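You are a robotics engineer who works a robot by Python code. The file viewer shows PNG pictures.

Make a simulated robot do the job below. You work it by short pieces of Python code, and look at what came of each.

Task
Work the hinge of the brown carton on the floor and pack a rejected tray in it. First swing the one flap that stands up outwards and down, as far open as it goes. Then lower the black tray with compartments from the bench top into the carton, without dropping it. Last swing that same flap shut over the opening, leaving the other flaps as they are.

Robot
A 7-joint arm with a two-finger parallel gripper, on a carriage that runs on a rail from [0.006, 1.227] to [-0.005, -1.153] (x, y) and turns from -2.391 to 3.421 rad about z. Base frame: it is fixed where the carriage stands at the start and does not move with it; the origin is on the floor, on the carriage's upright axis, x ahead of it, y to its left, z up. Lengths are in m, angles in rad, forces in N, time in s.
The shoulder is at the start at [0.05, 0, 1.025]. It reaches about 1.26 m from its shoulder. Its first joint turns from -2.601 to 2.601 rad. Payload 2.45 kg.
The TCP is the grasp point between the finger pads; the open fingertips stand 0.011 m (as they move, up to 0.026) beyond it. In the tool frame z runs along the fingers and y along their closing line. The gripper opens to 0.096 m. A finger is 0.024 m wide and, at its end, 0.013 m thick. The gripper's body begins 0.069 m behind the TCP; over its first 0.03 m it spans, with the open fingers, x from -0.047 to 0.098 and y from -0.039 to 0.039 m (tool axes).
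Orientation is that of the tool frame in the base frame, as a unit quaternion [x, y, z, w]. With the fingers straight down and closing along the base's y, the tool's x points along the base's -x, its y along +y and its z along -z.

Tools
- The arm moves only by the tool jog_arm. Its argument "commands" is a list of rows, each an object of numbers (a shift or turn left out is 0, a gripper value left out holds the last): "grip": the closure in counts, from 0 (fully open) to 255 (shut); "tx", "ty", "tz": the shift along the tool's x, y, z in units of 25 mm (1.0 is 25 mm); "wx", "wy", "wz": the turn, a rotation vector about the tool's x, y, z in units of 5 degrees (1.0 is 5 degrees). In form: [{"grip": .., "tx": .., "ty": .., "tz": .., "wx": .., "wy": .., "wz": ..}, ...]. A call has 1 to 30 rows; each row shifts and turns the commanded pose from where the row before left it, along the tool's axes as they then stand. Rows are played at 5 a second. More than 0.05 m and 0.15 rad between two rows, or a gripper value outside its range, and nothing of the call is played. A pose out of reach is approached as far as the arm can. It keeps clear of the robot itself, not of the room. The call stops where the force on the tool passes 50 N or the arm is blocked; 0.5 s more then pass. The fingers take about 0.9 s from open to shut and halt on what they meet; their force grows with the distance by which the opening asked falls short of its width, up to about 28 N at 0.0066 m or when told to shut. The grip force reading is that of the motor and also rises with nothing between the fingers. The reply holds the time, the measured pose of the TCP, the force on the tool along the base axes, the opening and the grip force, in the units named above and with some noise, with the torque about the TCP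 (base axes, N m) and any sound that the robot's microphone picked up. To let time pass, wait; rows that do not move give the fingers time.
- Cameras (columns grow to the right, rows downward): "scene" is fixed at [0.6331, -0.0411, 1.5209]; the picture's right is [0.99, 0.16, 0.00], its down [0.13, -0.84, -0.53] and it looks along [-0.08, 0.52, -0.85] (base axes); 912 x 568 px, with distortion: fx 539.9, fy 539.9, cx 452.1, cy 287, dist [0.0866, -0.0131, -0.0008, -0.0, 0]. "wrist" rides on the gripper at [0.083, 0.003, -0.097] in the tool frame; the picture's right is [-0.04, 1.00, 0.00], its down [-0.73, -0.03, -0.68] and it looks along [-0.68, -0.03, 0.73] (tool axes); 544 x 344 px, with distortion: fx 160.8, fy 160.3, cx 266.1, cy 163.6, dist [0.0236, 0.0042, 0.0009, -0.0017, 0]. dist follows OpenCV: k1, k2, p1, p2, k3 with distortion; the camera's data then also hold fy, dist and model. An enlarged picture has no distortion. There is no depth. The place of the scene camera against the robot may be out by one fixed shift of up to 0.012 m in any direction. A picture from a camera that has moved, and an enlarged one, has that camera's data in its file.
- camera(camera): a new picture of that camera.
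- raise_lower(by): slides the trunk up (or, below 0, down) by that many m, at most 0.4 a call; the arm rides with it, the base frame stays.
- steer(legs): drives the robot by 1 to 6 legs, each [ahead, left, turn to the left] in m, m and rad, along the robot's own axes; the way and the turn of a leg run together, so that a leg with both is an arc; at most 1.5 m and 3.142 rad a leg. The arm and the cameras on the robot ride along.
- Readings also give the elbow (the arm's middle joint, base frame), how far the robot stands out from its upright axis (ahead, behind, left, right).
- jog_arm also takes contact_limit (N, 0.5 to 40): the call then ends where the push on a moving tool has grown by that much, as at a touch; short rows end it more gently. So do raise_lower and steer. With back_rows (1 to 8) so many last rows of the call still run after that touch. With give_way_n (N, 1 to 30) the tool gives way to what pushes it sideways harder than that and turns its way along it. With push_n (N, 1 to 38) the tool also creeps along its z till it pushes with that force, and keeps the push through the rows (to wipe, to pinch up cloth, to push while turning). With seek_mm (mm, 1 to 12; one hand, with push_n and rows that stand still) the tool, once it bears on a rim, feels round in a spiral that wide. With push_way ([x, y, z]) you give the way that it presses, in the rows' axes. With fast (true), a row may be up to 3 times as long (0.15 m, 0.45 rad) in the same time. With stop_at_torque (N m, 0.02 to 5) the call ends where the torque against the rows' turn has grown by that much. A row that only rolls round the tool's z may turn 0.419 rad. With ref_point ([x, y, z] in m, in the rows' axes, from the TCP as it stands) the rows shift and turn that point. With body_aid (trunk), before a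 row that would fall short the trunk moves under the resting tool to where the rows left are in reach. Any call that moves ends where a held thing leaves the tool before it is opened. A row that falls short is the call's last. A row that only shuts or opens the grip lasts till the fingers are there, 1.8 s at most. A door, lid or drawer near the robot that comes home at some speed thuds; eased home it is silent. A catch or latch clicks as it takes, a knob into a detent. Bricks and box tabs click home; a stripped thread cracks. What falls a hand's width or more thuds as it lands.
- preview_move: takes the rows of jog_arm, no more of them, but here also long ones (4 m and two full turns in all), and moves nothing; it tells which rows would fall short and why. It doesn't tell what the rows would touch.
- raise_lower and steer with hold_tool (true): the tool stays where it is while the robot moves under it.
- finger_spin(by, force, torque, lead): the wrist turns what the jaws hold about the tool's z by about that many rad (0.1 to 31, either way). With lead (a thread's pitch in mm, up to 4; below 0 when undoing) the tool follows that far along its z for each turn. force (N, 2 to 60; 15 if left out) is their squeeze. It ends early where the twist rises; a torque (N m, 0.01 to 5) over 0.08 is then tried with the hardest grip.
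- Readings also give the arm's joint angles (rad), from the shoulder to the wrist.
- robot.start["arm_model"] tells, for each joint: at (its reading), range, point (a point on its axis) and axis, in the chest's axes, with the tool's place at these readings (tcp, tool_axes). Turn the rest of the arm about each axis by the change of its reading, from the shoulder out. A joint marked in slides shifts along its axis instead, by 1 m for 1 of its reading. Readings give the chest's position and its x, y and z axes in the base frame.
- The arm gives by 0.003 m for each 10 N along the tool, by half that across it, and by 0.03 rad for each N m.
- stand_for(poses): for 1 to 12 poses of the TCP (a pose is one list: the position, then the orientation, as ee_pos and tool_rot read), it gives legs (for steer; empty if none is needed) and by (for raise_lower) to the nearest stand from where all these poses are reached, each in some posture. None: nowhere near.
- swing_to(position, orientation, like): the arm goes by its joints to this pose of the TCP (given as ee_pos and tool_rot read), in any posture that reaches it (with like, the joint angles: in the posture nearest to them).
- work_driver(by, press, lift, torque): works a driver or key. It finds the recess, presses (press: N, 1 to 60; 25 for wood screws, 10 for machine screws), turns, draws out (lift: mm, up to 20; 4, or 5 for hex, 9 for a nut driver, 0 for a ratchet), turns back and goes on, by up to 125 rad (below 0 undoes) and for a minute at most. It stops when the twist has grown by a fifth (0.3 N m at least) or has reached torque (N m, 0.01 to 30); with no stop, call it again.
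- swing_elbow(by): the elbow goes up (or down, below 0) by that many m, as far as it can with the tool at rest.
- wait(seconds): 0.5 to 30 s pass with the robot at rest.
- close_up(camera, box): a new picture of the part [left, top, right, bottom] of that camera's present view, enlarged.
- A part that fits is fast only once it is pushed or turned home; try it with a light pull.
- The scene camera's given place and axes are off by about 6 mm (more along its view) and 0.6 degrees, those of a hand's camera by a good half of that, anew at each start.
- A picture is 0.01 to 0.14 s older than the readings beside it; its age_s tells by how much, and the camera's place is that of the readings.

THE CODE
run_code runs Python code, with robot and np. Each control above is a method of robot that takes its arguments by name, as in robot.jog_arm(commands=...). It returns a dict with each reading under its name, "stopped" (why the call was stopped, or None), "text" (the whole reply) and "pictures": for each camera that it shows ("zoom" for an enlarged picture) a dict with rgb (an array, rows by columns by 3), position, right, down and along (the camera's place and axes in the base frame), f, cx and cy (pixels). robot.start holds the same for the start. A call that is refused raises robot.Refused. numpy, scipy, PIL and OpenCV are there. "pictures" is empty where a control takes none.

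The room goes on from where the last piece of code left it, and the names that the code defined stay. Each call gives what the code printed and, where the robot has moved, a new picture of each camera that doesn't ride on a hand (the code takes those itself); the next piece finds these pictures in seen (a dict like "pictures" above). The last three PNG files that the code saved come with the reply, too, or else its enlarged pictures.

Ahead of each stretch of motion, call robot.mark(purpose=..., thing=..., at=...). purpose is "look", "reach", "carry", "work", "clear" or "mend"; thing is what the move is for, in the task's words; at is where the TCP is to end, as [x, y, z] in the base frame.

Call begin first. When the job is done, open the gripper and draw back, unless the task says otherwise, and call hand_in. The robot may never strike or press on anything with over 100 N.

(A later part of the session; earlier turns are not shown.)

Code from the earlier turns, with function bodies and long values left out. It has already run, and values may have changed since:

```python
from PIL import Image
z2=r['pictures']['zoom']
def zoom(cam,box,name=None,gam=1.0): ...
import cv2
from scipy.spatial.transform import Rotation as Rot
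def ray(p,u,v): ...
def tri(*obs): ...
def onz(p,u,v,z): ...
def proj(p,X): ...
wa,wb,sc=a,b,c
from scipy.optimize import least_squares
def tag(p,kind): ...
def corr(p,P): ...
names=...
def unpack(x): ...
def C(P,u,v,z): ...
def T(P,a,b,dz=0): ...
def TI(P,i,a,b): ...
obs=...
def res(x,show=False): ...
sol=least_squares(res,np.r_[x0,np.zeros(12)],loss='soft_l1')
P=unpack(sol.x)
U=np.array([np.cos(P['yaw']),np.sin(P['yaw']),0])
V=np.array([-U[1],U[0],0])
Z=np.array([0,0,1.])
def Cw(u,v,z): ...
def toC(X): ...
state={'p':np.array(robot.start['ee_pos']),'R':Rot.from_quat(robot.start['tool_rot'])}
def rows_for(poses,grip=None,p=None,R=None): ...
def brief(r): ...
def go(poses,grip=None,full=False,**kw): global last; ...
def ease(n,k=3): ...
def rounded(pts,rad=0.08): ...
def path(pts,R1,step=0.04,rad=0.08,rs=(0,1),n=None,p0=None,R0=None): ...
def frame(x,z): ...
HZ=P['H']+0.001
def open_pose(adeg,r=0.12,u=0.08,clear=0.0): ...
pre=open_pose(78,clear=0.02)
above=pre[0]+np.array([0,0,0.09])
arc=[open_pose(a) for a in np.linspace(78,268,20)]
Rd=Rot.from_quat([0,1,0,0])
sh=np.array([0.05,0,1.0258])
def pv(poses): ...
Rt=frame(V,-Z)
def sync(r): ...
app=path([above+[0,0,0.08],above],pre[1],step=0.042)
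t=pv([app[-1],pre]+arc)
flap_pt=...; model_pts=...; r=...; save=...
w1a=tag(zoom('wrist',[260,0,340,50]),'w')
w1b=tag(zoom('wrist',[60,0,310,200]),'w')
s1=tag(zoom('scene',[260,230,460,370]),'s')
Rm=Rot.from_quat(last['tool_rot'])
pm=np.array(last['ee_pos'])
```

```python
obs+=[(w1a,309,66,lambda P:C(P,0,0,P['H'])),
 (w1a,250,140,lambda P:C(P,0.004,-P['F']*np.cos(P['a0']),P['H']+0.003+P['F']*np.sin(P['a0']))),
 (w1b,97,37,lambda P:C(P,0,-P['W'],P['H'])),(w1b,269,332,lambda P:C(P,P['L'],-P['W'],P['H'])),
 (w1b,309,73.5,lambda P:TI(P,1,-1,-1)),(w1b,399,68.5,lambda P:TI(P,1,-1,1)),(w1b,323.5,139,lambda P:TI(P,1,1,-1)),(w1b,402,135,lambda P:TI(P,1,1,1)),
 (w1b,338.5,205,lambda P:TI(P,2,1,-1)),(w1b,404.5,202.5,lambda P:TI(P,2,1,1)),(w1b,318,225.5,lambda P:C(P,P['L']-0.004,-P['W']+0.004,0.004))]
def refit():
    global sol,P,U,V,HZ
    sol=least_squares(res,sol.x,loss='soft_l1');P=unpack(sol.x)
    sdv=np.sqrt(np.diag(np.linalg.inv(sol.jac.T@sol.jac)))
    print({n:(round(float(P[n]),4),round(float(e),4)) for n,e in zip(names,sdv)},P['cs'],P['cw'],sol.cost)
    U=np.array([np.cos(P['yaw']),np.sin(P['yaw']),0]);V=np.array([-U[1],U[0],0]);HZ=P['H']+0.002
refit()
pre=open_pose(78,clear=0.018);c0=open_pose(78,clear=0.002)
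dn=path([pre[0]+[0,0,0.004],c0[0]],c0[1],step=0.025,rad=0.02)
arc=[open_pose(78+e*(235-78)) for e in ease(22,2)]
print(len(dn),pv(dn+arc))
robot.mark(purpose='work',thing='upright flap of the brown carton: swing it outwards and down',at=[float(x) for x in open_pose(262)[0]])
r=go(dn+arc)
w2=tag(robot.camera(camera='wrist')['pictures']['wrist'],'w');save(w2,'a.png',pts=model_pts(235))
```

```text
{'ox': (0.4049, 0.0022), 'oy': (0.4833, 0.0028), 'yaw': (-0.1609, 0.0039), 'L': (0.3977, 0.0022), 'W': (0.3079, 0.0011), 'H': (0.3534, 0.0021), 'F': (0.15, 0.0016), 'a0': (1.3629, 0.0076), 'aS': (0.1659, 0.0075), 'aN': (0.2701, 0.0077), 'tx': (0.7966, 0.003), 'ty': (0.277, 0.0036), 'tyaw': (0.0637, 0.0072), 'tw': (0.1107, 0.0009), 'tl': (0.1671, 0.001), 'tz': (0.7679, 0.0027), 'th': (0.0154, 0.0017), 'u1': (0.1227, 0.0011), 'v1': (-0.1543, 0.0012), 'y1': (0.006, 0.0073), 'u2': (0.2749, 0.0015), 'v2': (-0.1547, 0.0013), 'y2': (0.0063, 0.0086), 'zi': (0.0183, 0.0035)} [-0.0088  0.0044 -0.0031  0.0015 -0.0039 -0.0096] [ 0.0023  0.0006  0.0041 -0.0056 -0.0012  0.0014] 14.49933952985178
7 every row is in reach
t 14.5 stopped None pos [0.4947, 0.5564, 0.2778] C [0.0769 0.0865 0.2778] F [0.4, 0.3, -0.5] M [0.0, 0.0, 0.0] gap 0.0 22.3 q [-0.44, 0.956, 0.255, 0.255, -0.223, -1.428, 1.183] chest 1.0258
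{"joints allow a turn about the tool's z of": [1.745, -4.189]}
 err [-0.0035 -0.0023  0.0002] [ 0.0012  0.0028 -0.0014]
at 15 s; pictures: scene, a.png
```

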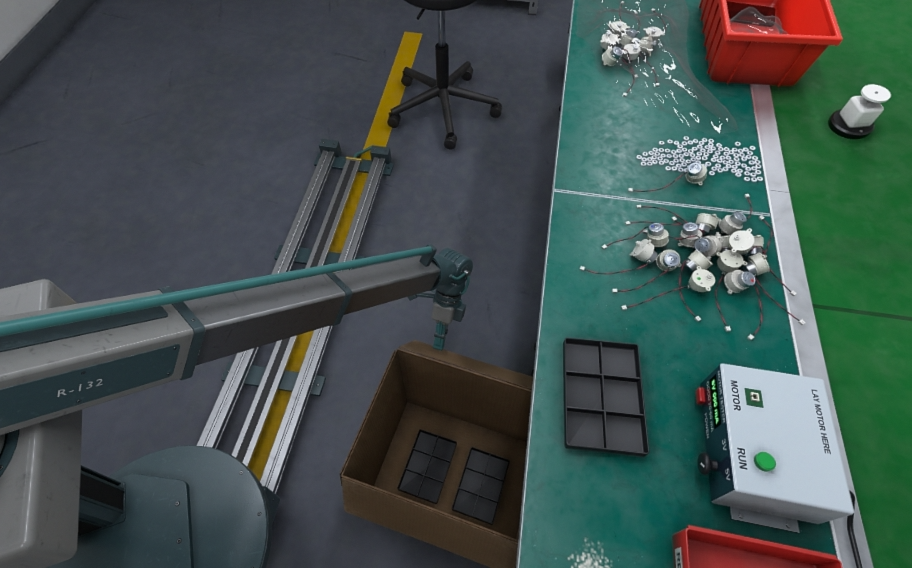

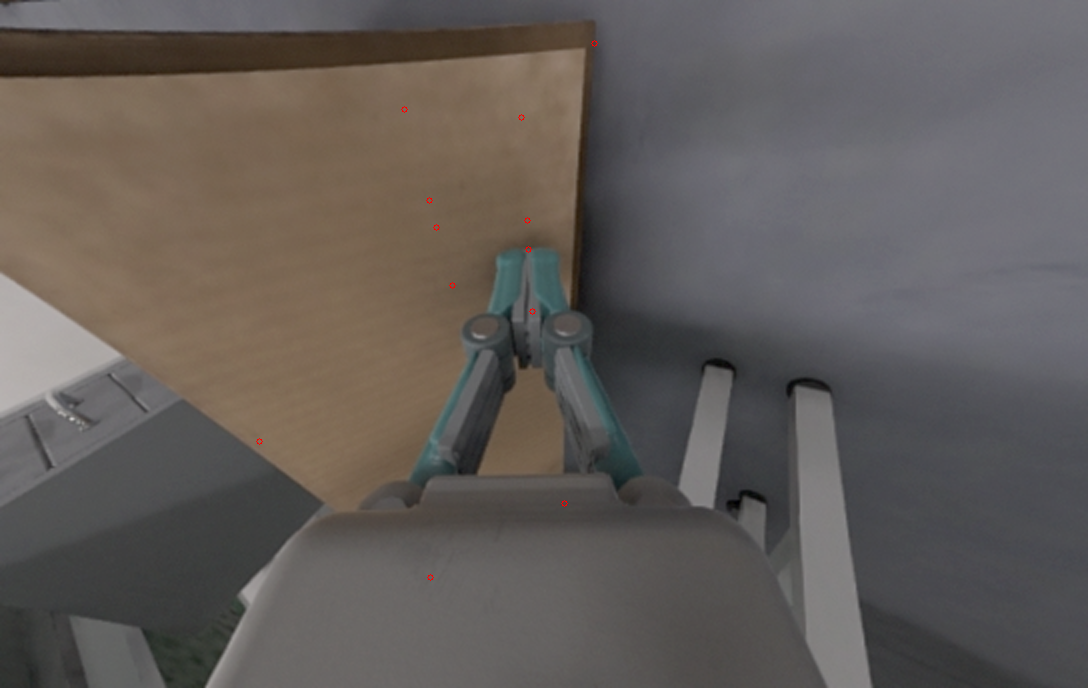

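```python
def on_u(p,uu,vv,u):
    o,d=ray(corr(p,P),uu,vv);t=(u-toC(o)[0])/(d@U);return toC(o+t*d)
def ang(c): return np.degrees(np.arctan2(c[2]-HZ,-(c[1]-0.001)))%360,np.hypot(c[2]-HZ,c[1]-0.001)
c=on_u(w2,292.5,23.5,0.004);print(c,ang(c))
def ang_from(p,uu,vv,u=0.004):
    q=corr(p,P);A=np.arange(-20,285,0.25);e=[np.linalg.norm(proj(q,flap_pt(u,a))-[uu,vv]) for a in A];i=int(np.argmin(e));return A[i],e[i]
print(ang_from(w2,292.5,23.5))
sc_ref=sc
r=go([open_pose(a) for a in np.linspace(235,253,11)[1:]],contact_limit=2.5)
w3=tag(robot.camera(camera='wrist')['pictures']['wrist'],'w');save(w3,'a.png',pts=model_pts(257)[:6]+[Cw(0,0,0)])
s3=tag(zoom('scene',[375,322,465,382]),'s');save(s3,'b.png',scale=1,pts=model_pts(257)[:6])
```

```text
[0.004  0.0934 0.2501] (np.float64(228.74858100887394), np.float64(0.14007206550491585))
(np.float64(236.75), np.float64(2.209847167161075))
t 17.0 stopped None pos [0.4919, 0.5288, 0.2555] C [0.0786 0.0589 0.2555] F [-0.4, -0.6, 0.8] M [-0.04, -0.03, 0.0] gap 0.0 22.6 q [-0.429, 0.922, 0.257, 0.257, -0.257, -1.447, 1.189] chest 1.0258
{"joints allow a turn about the tool's z of": [1.745, -4.189]}
 err [-0.0013  0.0006 -0.0007] [ 0.0024  0.0021 -0.0006]
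at 17 s; pictures: scene, a.png, b.png
```

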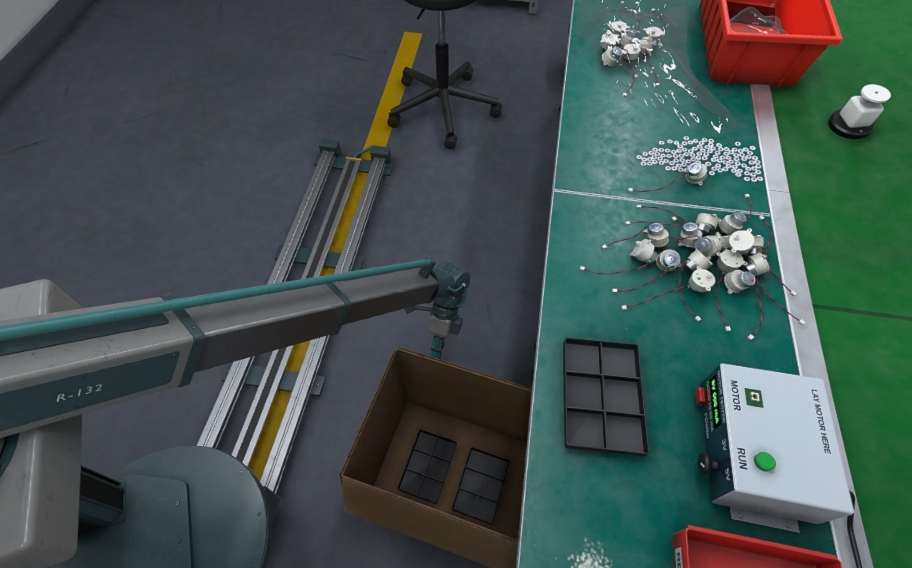

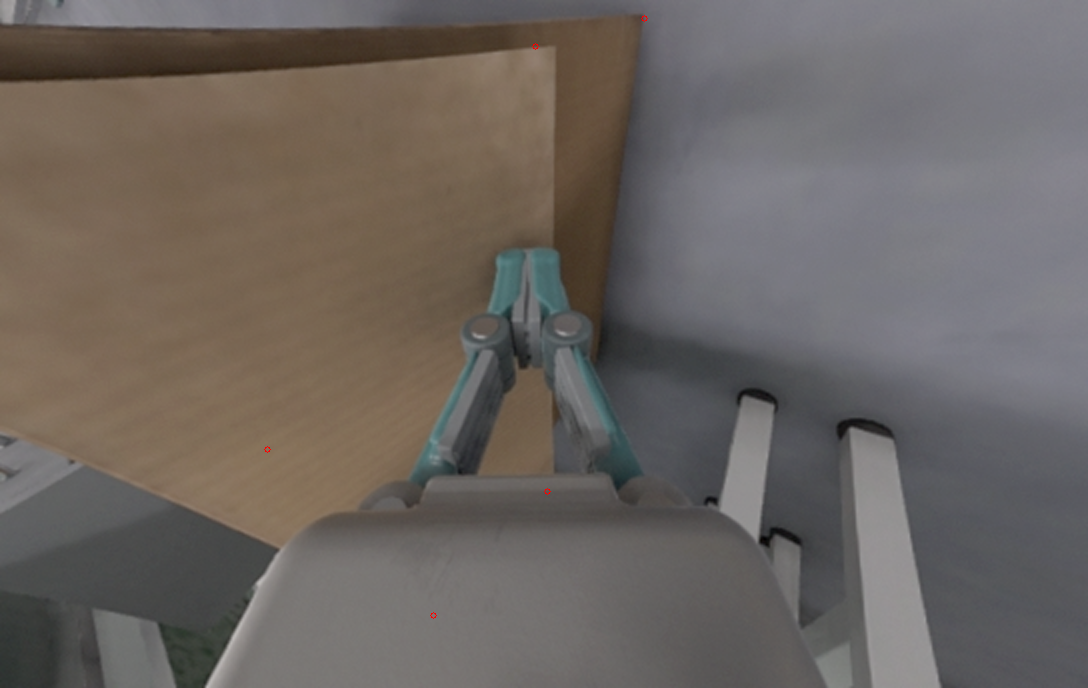

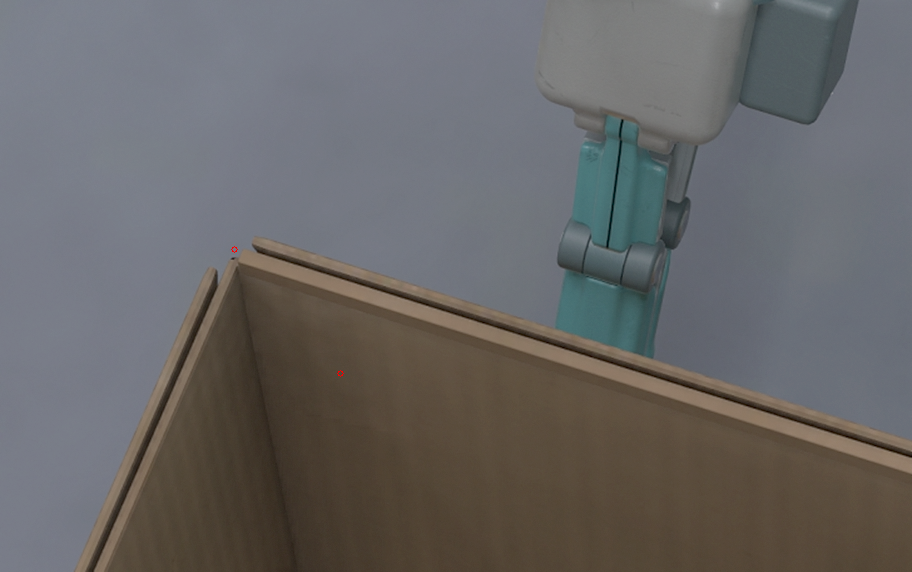

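```python
print(ang_from(w3,277.5,23))
r=go([open_pose(a) for a in np.linspace(253,262,10)[1:]],contact_limit=2.5)
w4=tag(robot.camera(camera='wrist')['pictures']['wrist'],'w');save(w4,'a.png',pts=model_pts(262)[:6]+[Cw(0,0,0)])
s4=tag(zoom('scene',[375,322,465,382]),'s');save(s4,'b.png',scale=1,pts=model_pts(262)[:6])
```

```text
(np.float64(253.25), np.float64(0.2463093645173489))
t 19.2 stopped None pos [0.4877, 0.5091, 0.2477] C [0.0776 0.0387 0.2477] F [0.8, 0.3, 0.3] M [0.01, 0.01, 0.01] gap 0.0 22.4 q [-0.417, 0.906, 0.253, 0.253, -0.262, -1.429, 1.183] chest 1.0258
{"joints allow a turn about the tool's z of": [1.745, -4.189]}
 err [-0.0027 -0.0015 -0.002 ] [ 0.0024  0.0021 -0.0006]
at 19 s; pictures: scene, a.png, b.png
```

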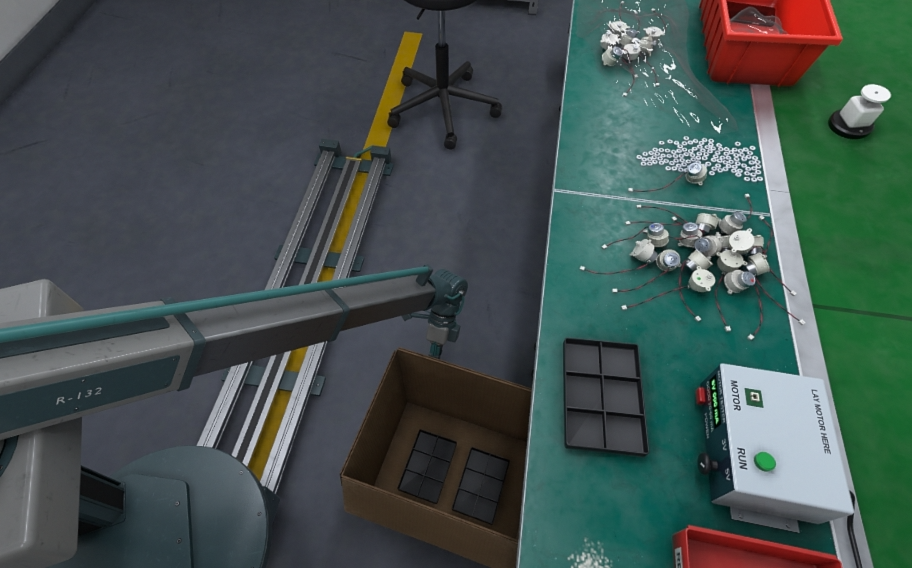

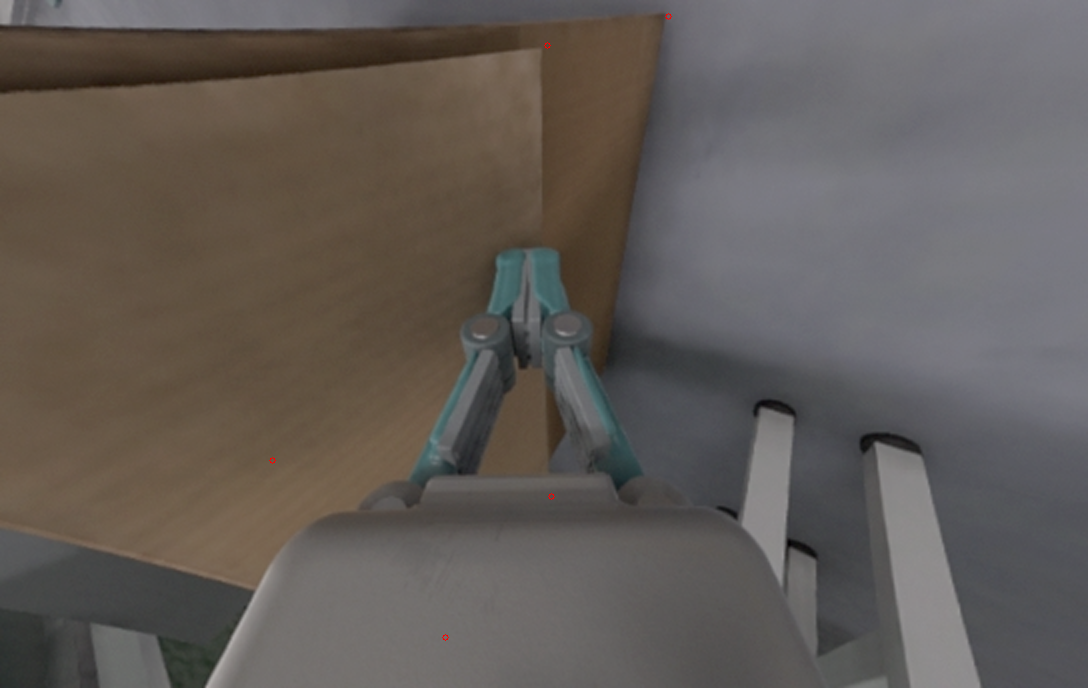

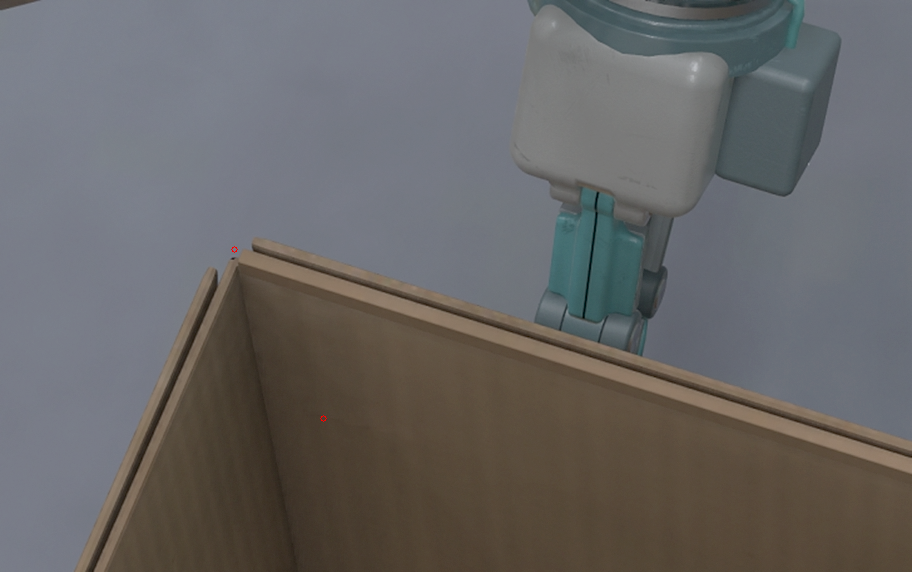

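```python
print(ang_from(w4,270.5,24))
r=go([open_pose(a) for a in np.linspace(262,266,7)[1:]],contact_limit=2.5)
w5=tag(robot.camera(camera='wrist')['pictures']['wrist'],'w');save(w5,'a.png',pts=model_pts(266)[:6]+[Cw(0,0,0)])
s5=tag(zoom('scene',[375,322,465,382]),'s');save(s5,'b.png',scale=1,pts=model_pts(266)[:6])
```

```text
(np.float64(262.75), np.float64(1.513732557865596))
t: 21.0
ee_pos: [0.4877, 0.5041, 0.2479]
tool_rot: [0.078, 0.956, -0.282, -0.024]
ft_force: [0.4, 0.8, 0.0]
moment: [0.01, 0.01, -0.01]
finger_gap: 0.0
gripper_force: 22.9
joint angles: [-0.414, 0.902, 0.251, 0.251, -0.264, -1.426, 1.182]
elbow: [0.4611, 0.557, 0.4906]
joints allow a turn about the tool's z of: [1.745, -4.189]
trunk travel left (down, up): [-0.53, 0.18]
robot x, y, heading: [-0.004, 0.001, 0.502]
stands out: [0.802, 0.762, 1.319, 1.254]
chest position: [-0.0002, 0.0001, 1.0258]
chest axes: [[0.8792, 0.4764, 0.0], [-0.4764, 0.8792, 0.0], [0.0, 0.0, 1.0]]
stopped in row 6: the force on the tool changed by as much as was asked; the commanded pose now lies on the row's line, as far along as the tool got
{"joints allow a turn about the tool's z of": [1.745, -4.189], 'stopped in row 6': "the force on the tool changed by as much as was asked; the commanded pose now lies on the row's line, as far along as the tool got"}
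 err [-0.0013  0.0016  0.0002] [ 0.0024  0.0015 -0.0025]
at 21 s; pictures: scene, a.png, b.png
```

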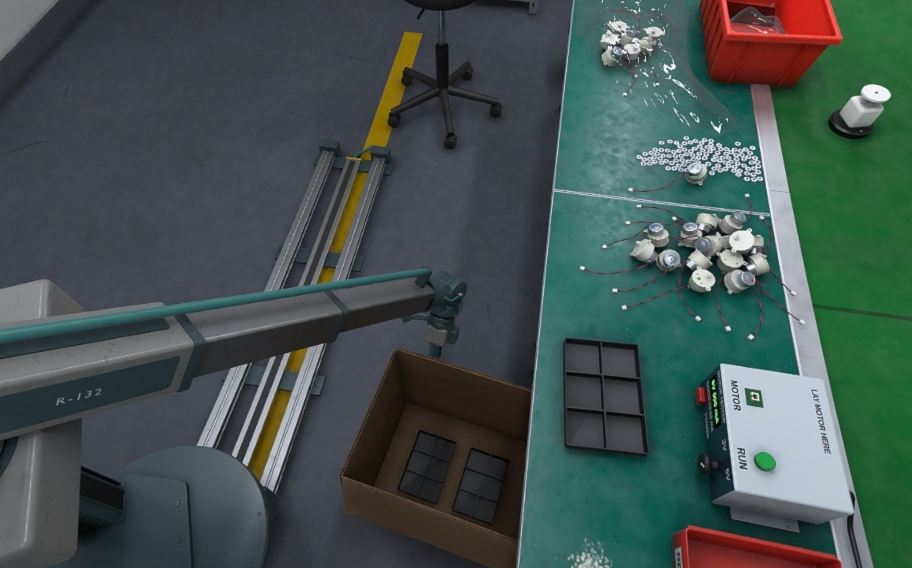

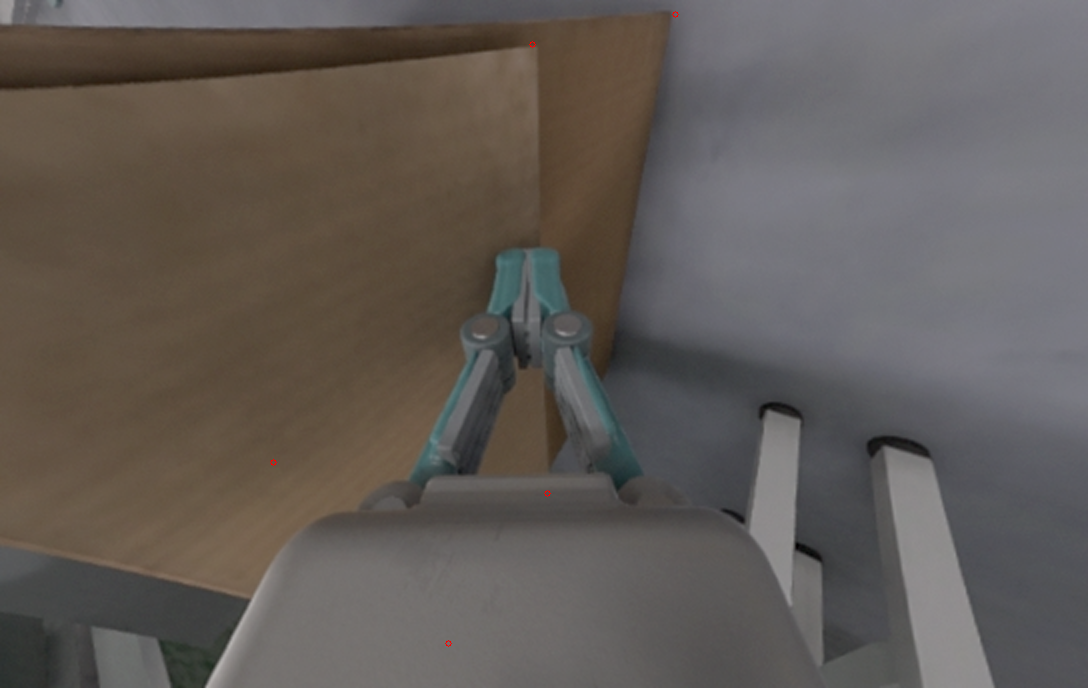

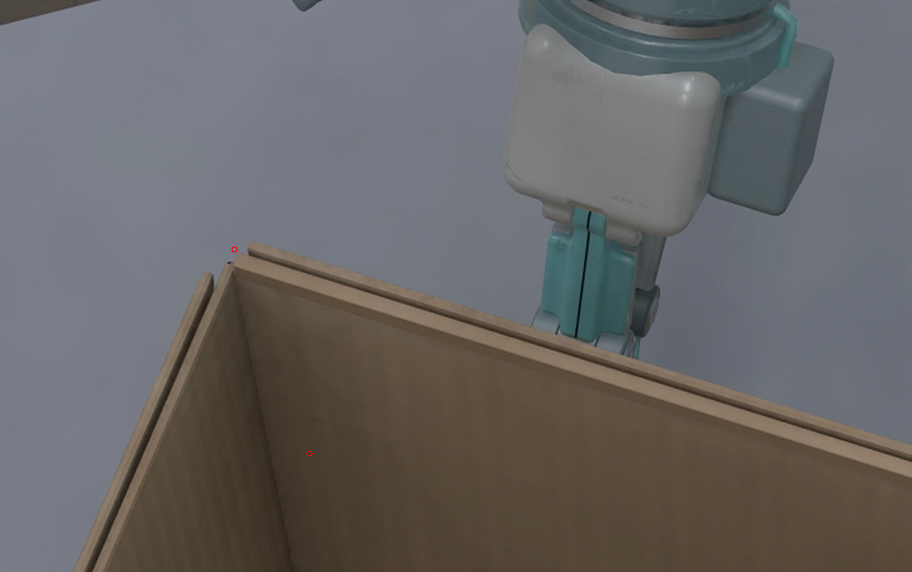

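```python
Rtray=frame([-np.sin(P['tyaw']),np.cos(P['tyaw']),0],-Z)
tc=T(P,0,0)
p0=state['p']
ps=path([p0+0.06*V+0.075*Z,np.array([0.56,0.44,0.90]),tc+[0,0,0.13],tc+[0,0,0.075]],Rtray,step=0.043,rad=[0.05,0.16,0.06],rs=(0.15,0.9))
print(len(ps),pv(ps))
print(np.array([p for p,_ in ps])[12:])
robot.mark(purpose='reach',thing='black tray with compartments on the bench top',at=[float(x) for x in tc+[0,0,0.013]])
r=go(ps,grip=[None]*8+[175]*(len(ps)-8))
tp=[T(P,a,b) for a in(-1,0,1) for b in (-1,0,1)]
w6=tag(robot.camera(camera='wrist')['pictures']['wrist'],'w');save(w6,'a.png',pts=tp)
w6z=tag(zoom('wrist',[160,20,370,200]),'w');save(w6z,'b.png',pts=tp)
s6=tag(zoom('scene',[540,310,700,465]),'s');save(s6,'c.png',scale=1,pts=tp)
```

```text
26 every row is in reach
[[0.5386 0.4822 0.7026]
 [0.5429 0.4737 0.7425]
 [0.5492 0.4638 0.7818]
 [0.5605 0.4509 0.819 ]
 [0.5783 0.4341 0.8517]
 [0.603  0.4135 0.8768]
 [0.6331 0.3906 0.8924]
 [0.666  0.3671 0.8984]
 [0.6997 0.3438 0.8987]
 [0.7335 0.3205 0.8984]
 [0.767  0.2974 0.8955]
 [0.7906 0.2811 0.8767]
 [0.7963 0.2772 0.8546]
 [0.7966 0.277  0.8429]]
t 26.7 stopped None pos [0.7973, 0.2801, 0.8422] C [ 0.4199 -0.1377  0.8422] F [-0.3, 0.4, 0.3] M [-0.02, -0.01, 0.0] gap 0.0298 0.0 q [0.169, 1.613, 0.168, 0.168, 0.0, -1.616, 1.829] chest 1.0258
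{"joints allow a turn about the tool's z of": [1.047, -4.712]}
 err [ 0.0007  0.0031 -0.0007] [0.0013 0.0043 0.0056]
at 27 s; pictures: scene, a.png, b.png, c.png
```

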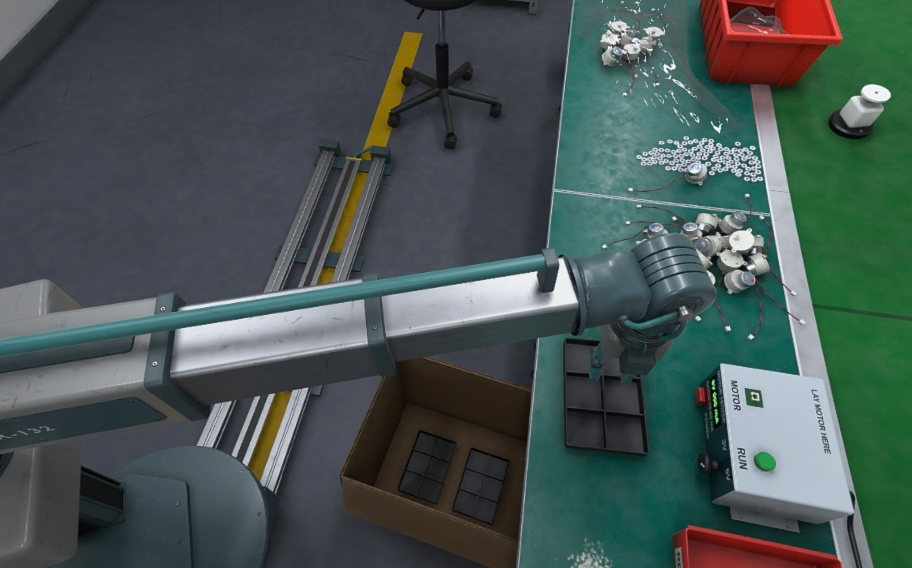

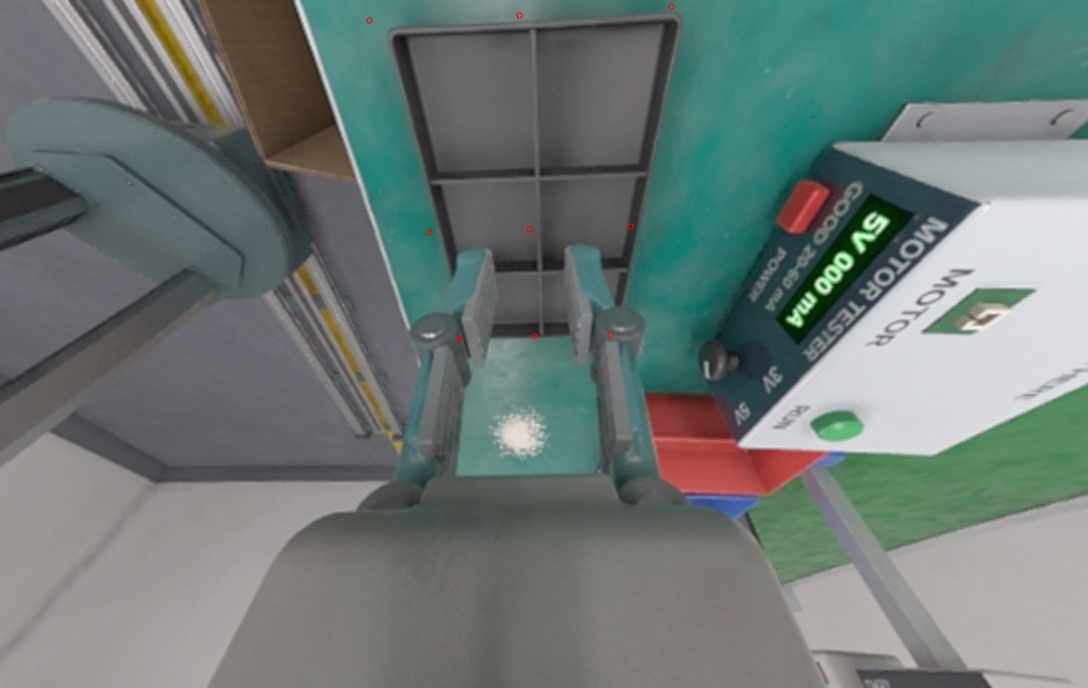

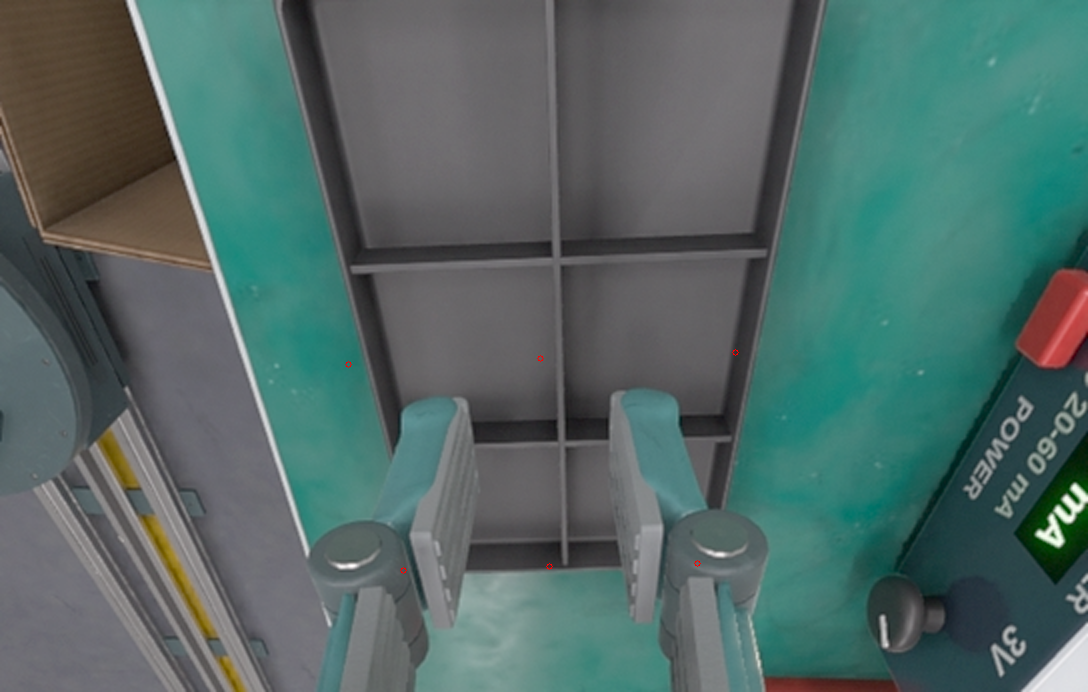

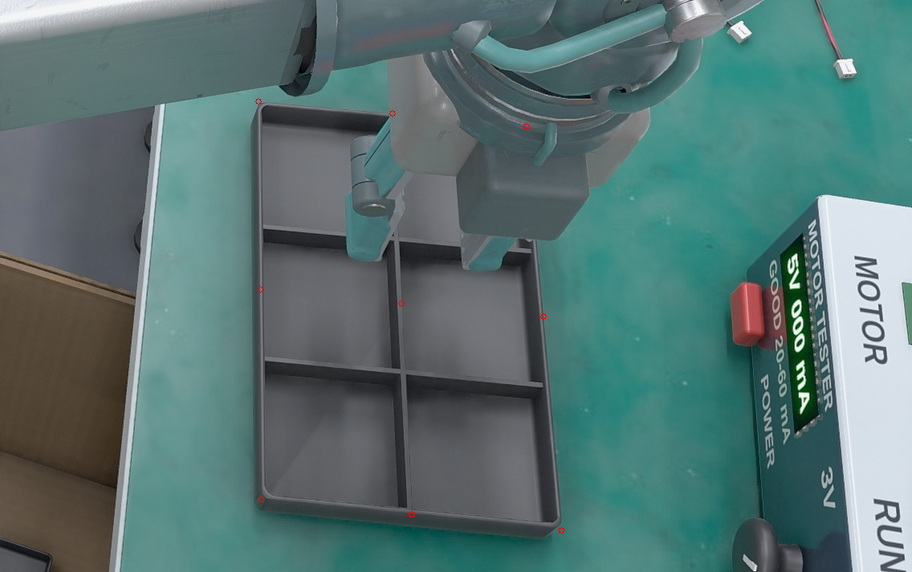

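```python
R6=Rot.from_quat(last['tool_rot']);p6=np.array(last['ee_pos'])
def addp(**kw):
    global names
    n=len(names);x=list(sol.x[:n])+list(kw.values())+list(sol.x[n:]);names=names+list(kw.keys());sol.x=np.array(x)
addp(ddz=-0.002,tip30=0.025,cd=0.33,wi=0.96,li=0.975)
obs+=[(z2,433,209,lambda P:T(P,0,P['cd'],P['ddz'])),(z2,440,347,lambda P:T(P,0,-P['cd'],P['ddz'])),
 (z2,295,197,lambda P:T(P,-P['wi'],P['cd'],P['ddz'])),(z2,570,221,lambda P:T(P,P['wi'],P['cd'],P['ddz'])),
 (z2,296,333,lambda P:T(P,-P['wi'],-P['cd'],P['ddz'])),(z2,582,359,lambda P:T(P,P['wi'],-P['cd'],P['ddz'])),
 (z2,427,85,lambda P:T(P,0,P['li'],P['ddz'])),
 (w6z,278.3,130.3,lambda P:T(P,0,P['cd'],P['ddz'])),(w6z,280.8,220.8,lambda P:T(P,0,-P['cd'],P['ddz'])),
 (w6z,175.8,134.8,lambda P:T(P,-P['wi'],P['cd'],P['ddz'])),(w6z,382.3,126.8,lambda P:T(P,P['wi'],P['cd'],P['ddz'])),
 (w6z,364.8,218.8,lambda P:T(P,P['wi'],-P['cd'],P['ddz'])),(w6z,282.3,282.8,lambda P:T(P,0,-P['li'],P['ddz'])),
 (w6,266.8,14.3,lambda P:T(P,0,P['li'],P['ddz'])),(w6,193,14.5,lambda P:T(P,-1,1)),(w6,341.5,7,lambda P:T(P,1,1)),
 (w6z,233.8,198.8,lambda P:p6+R6.apply([0.012,-0.0149,P['tip30']])),(w6z,305.5,196.5,lambda P:p6+R6.apply([0.012,0.0149,P['tip30']])),
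 (s6,384,260,lambda P:p6+R6.apply([-0.012,-0.0149,P['tip30']])),(s6,461,268,lambda P:p6+R6.apply([-0.012,0.0149,P['tip30']]))]
refit()
r_=res(sol.x);print(np.round(r_[-52:],1))
print(R6.inv().apply(w6['position']-p6),R6.inv().apply(w6z['position']-p6),R6.inv().apply(w6z['along']))
tp=[T(P,a,b) for a in(-1,0,1) for b in (-1,0,1)]
save(w6z,'b.png',pts=tp)
```

```text
{'ox': (0.406, 0.0011), 'oy': (0.4816, 0.0012), 'yaw': (-0.1608, 0.0027), 'L': (0.3978, 0.002), 'W': (0.3089, 0.001), 'H': (0.3516, 0.0018), 'F': (0.1503, 0.0015), 'a0': (1.3634, 0.0072), 'aS': (0.1651, 0.0074), 'aN': (0.2711, 0.0077), 'tx': (0.8012, 0.0007), 'ty': (0.2735, 0.0007), 'tyaw': (0.0649, 0.0042), 'tw': (0.1112, 0.0008), 'tl': (0.1678, 0.0009), 'tz': (0.7655, 0.0023), 'th': (0.0158, 0.0017), 'u1': (0.1226, 0.0011), 'v1': (-0.1548, 0.0011), 'y1': (0.0056, 0.0073), 'u2': (0.2752, 0.0014), 'v2': (-0.1551, 0.0013), 'y2': (0.0065, 0.0086), 'zi': (0.0172, 0.0035), 'ddz': (-0.0013, 0.0014), 'tip30': (0.0254, 0.0026), 'cd': (0.3334, 0.0054), 'wi': (0.9643, 0.0116), 'li': (0.9829, 0.0115)} [-0.0039  0.0109 -0.0092  0.0052 -0.0062 -0.0087] [ 0.0015  0.0006  0.0056 -0.0059 -0.0024  0.0011] 17.813726032682354
[-0.2 -0.  -0.2 -0.3  0.  -0.3  0.3  0.3  0.2 -0.3  0.3  0.3 -0.2 -0.1
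 -0.   0.1 -0.1  0.3  0.2 -0.1 -0.1 -0.  -0.2  0.1 -0.1 -0.5 -0.1 -0.1
  0.1 -0.2  0.1 -0.2  0.6 -0.   0.4 -0.2 -0.1  0.2  0.9 -0.  -0.5  1.4
 -1.1  0.7 -0.8 -1.1  0.5  0.2  1.9 -1.2 -0.5  0.2]
[ 0.0821  0.0022 -0.0958] [ 0.0821  0.0022 -0.0958] [-0.6796 -0.0248  0.7331]
at 27 s; pictures: b.png
```

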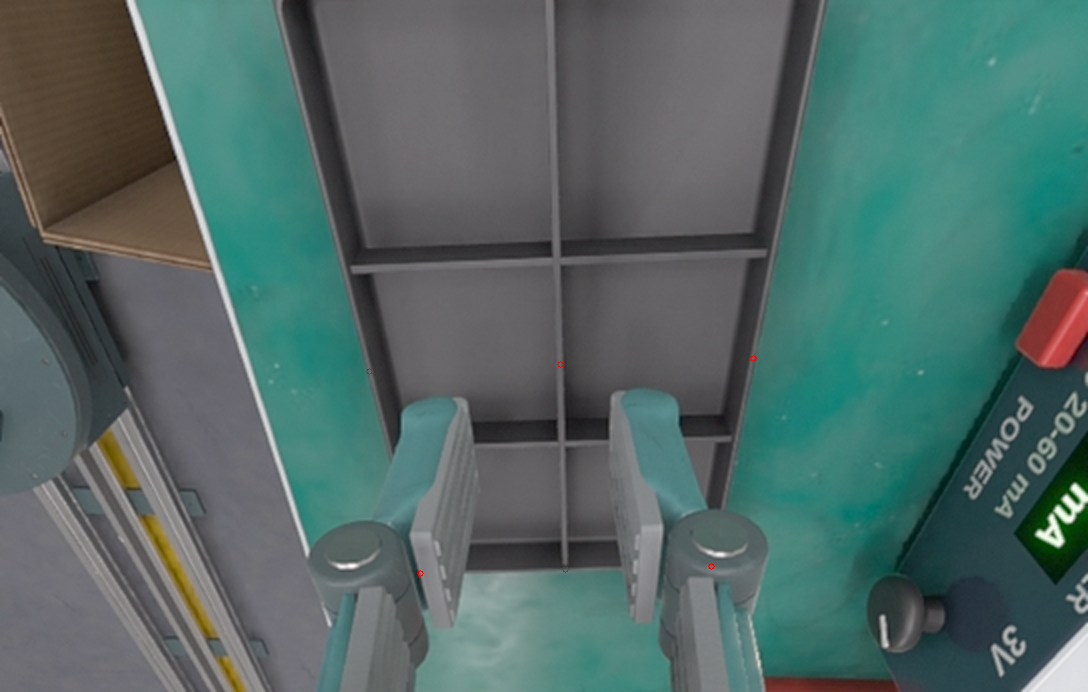

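```python
sync(last)
Rtray=frame([-np.sin(P['tyaw']),np.cos(P['tyaw']),0],-Z)
tc=T(P,0,0);gp=np.array([tc[0],tc[1],0.7805])
robot.mark(purpose='reach',thing='black tray with compartments: its middle divider',at=[float(x) for x in gp])
r=go(path([gp+[0,0,0.032],gp+[0,0,0.009]],Rtray,step=0.016,rad=0.012))
r=go(path([gp],Rtray,n=4),contact_limit=4)
w7z=tag(zoom('wrist',[200,80,330,170]),'w');save(w7z,'b.png',pts=tp)
s7=tag(zoom('scene',[560,350,660,430]),'s');save(s7,'c.png',scale=1,pts=tp)
```

```text
t 28.6 stopped None pos [0.801, 0.2716, 0.7905] C [ 0.4235 -0.1441  0.7905] F [-0.2, -0.1, -0.1] M [0.08, -0.01, -0.01] gap 0.0298 0.1 q [0.18, 1.548, 0.168, 0.168, -0.002, -1.543, 1.827] chest 1.0258
{"joints allow a turn about the tool's z of": [1.047, -4.712]}
 err [-0.0002 -0.0019  0.001 ] [ 0.0002 -0.0057 -0.0041]
t 29.8 stopped None pos [0.8005, 0.272, 0.7826] C [ 0.423  -0.1438  0.7826] F [-0.6, -0.3, -0.7] M [0.03, 0.02, -0.02] gap 0.0298 0.1 q [0.18, 1.538, 0.168, 0.168, -0.002, -1.531, 1.827] chest 1.0258
{"joints allow a turn about the tool's z of": [1.047, -4.712]}
 err [-0.0007 -0.0015  0.0021] [ 0.0002 -0.0057 -0.0041]
at 30 s; pictures: scene, b.png, c.png
```

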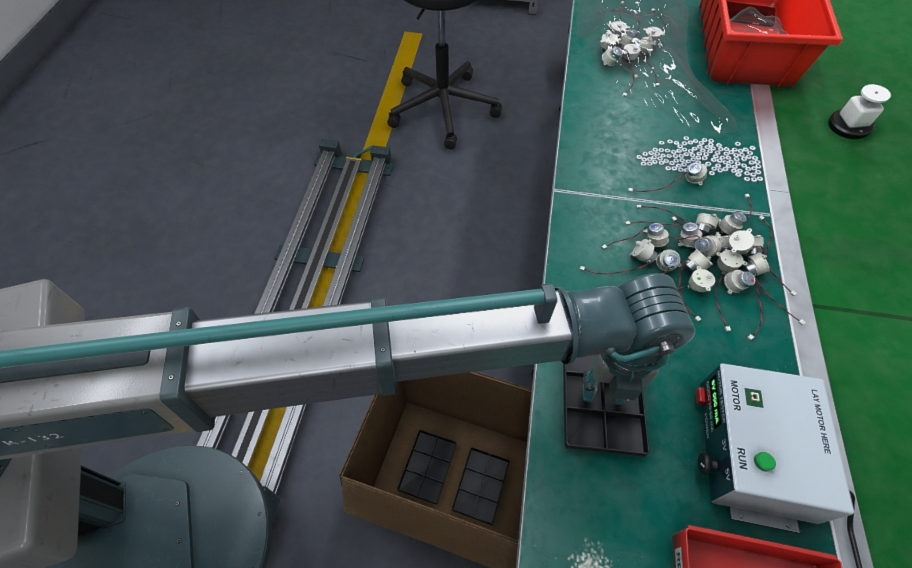

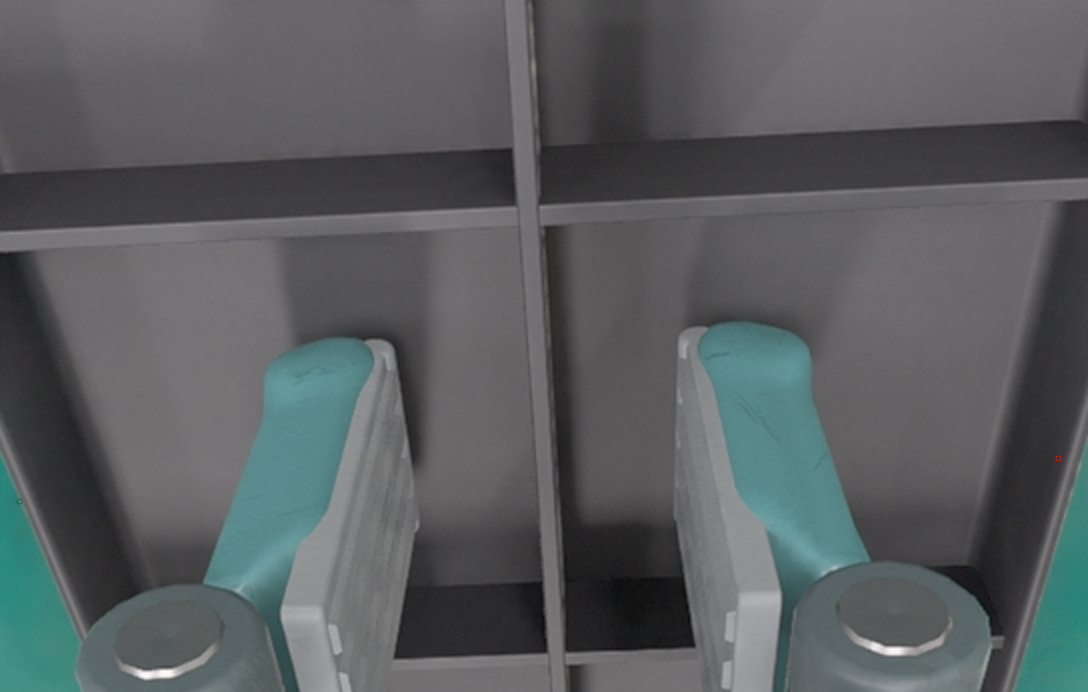

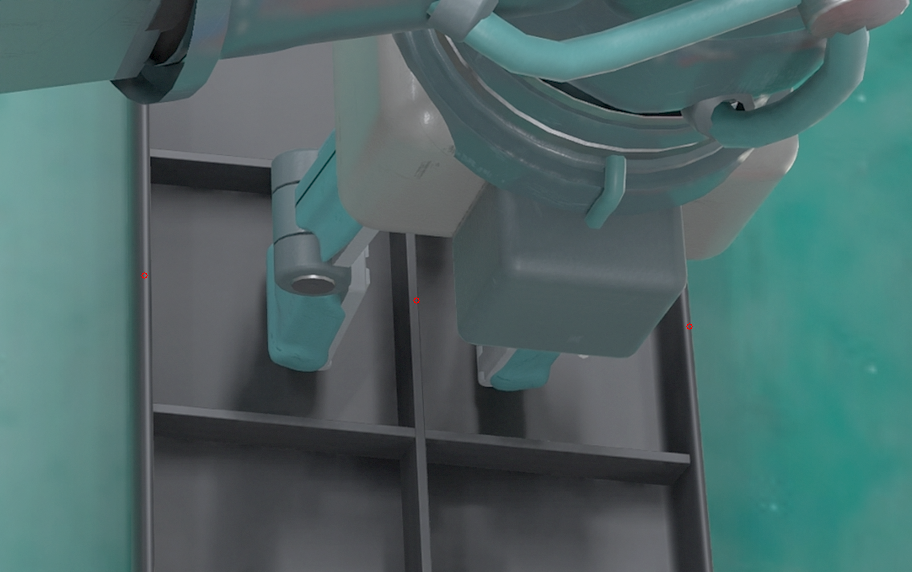

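```python
gp2=gp-[0,0,0.002]
r=go([(gp2,Rtray)]*4,grip=[None,255,255,255])
w8z=tag(zoom('wrist',[180,60,350,190]),'w');save(w8z,'b.png',pts=tp)
Rpl=frame(V,-Z)
dest=TI(P,2,0,0)-0.001*V;print(dest)
for d in (dest,Cw(0.2,-0.155,0)):
    print(pv([(np.array([0.56,0.30,0.84]),Rpl),(np.array([0.56,0.30,0.42]),Rpl),(np.array([d[0],d[1],0.2]),Rpl),(np.array([d[0],d[1],0.1]),Rpl),(np.array([d[0],d[1],0.05]),Rpl),(np.array([d[0],d[1],0.03]),Rpl)]))
```

```text
t 31.2 stopped None pos [0.7988, 0.2717, 0.7793] C [ 0.4214 -0.1444  0.7793] F [-1.1, 0.2, 0.7] M [0.0, 0.02, -0.01] gap 0.0022 24.5 q [0.18, 1.534, 0.168, 0.168, -0.002, -1.529, 1.827] chest 1.0258
{'mean force': [-0.09, -0.34, 0.87], "joints allow a turn about the tool's z of": [1.047, -4.712]}
 err [-0.0024 -0.0018  0.0008] [ 0.0002 -0.0057 -0.0041]
[0.6527 0.2835 0.0172]
every row is in reach
would fall short: row 6 (row 6: the arm would meet the robot's body; short by 0.005 m and 0.0 rad; the last pose is in reach with the trunk moved by -0.05 m; with body_aid the robot looks for a place from which the rows are in reach)
at 31 s; pictures: scene, b.png
```

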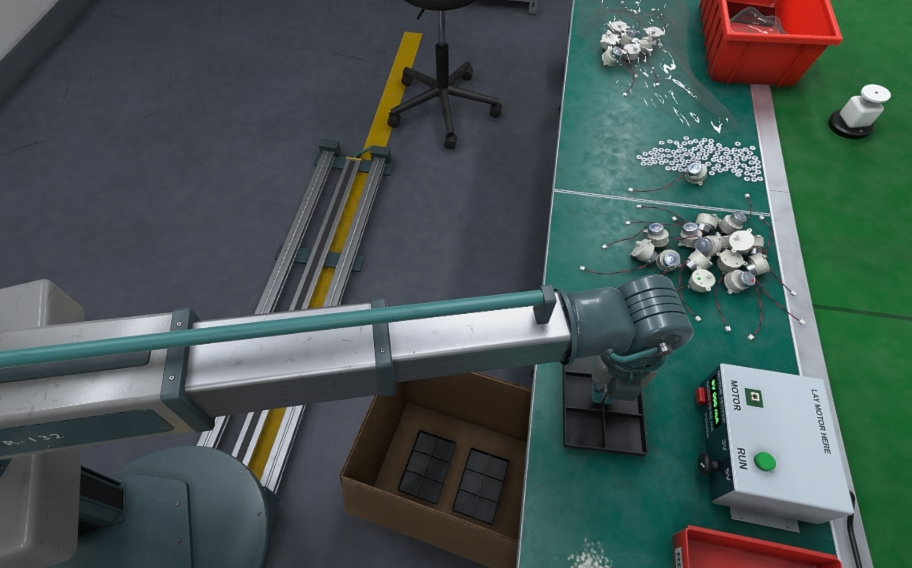

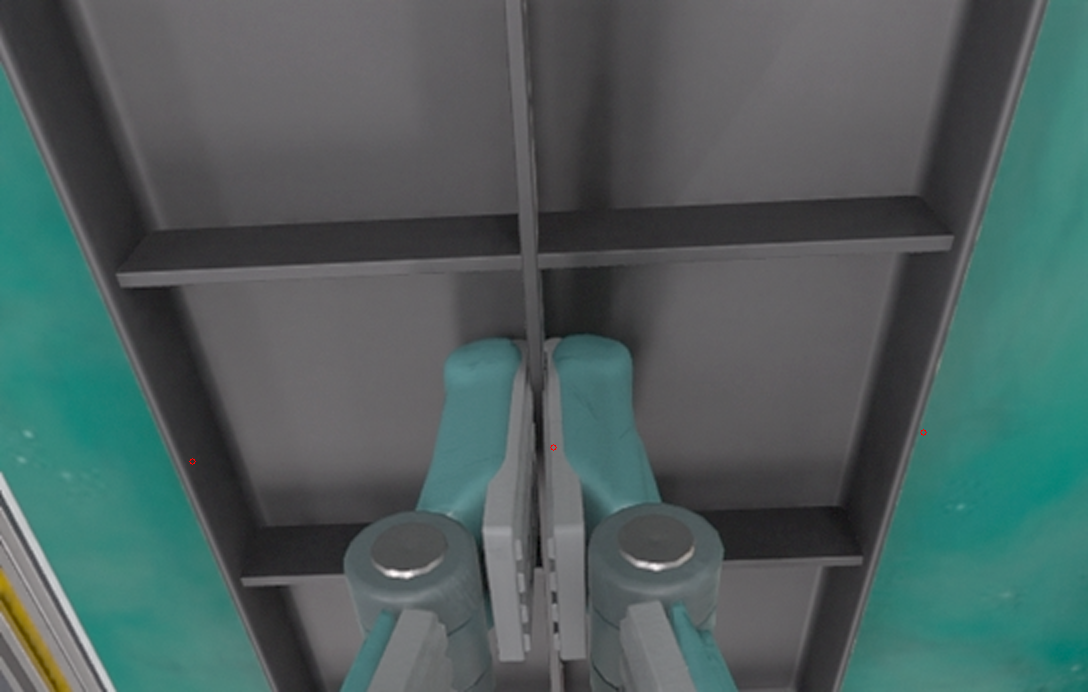

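```python
place=np.array([dest[0],dest[1],0.049])
robot.mark(purpose='carry',thing='black tray with compartments into the brown carton',at=[float(x) for x in place])
mid=Cw(0.195,-0.156,0)
p0=state['p']
ps=path([p0+[0,0,0.07],mid+[0,0,0.85],mid+[0,0,0.42]],Rpl,step=0.027,rad=[0.045,0.07],rs=(0.1,0.6))
print(len(ps),pv(ps))
r=go(ps)
ip=[TI(P,2,a,b) for a in(-1,1) for b in (-1,1)]
w9=tag(robot.camera(camera='wrist')['pictures']['wrist'],'w');save(w9,'a.png',pts=model_pts(265))
w9z=tag(zoom('wrist',[180,60,350,190]),'w');save(w9z,'b.png')
```

```text
29 every row is in reach
t 37.5 stopped None pos [0.5727, 0.2941, 0.4213] C [ 0.1946 -0.1584  0.4213] F [-0.5, -0.1, -0.9] M [0.04, -0.05, -0.01] gap 0.0022 24.4 q [0.024, 0.993, 0.126, 0.126, -0.003, -0.997, 2.206] chest 1.0258
{"joints allow a turn about the tool's z of": [0.698, -5.236]}
 err [-0.0008 -0.0023  0.0013] [-0.0041  0.0017 -0.0006]
at 37 s; pictures: scene, a.png, b.png
```

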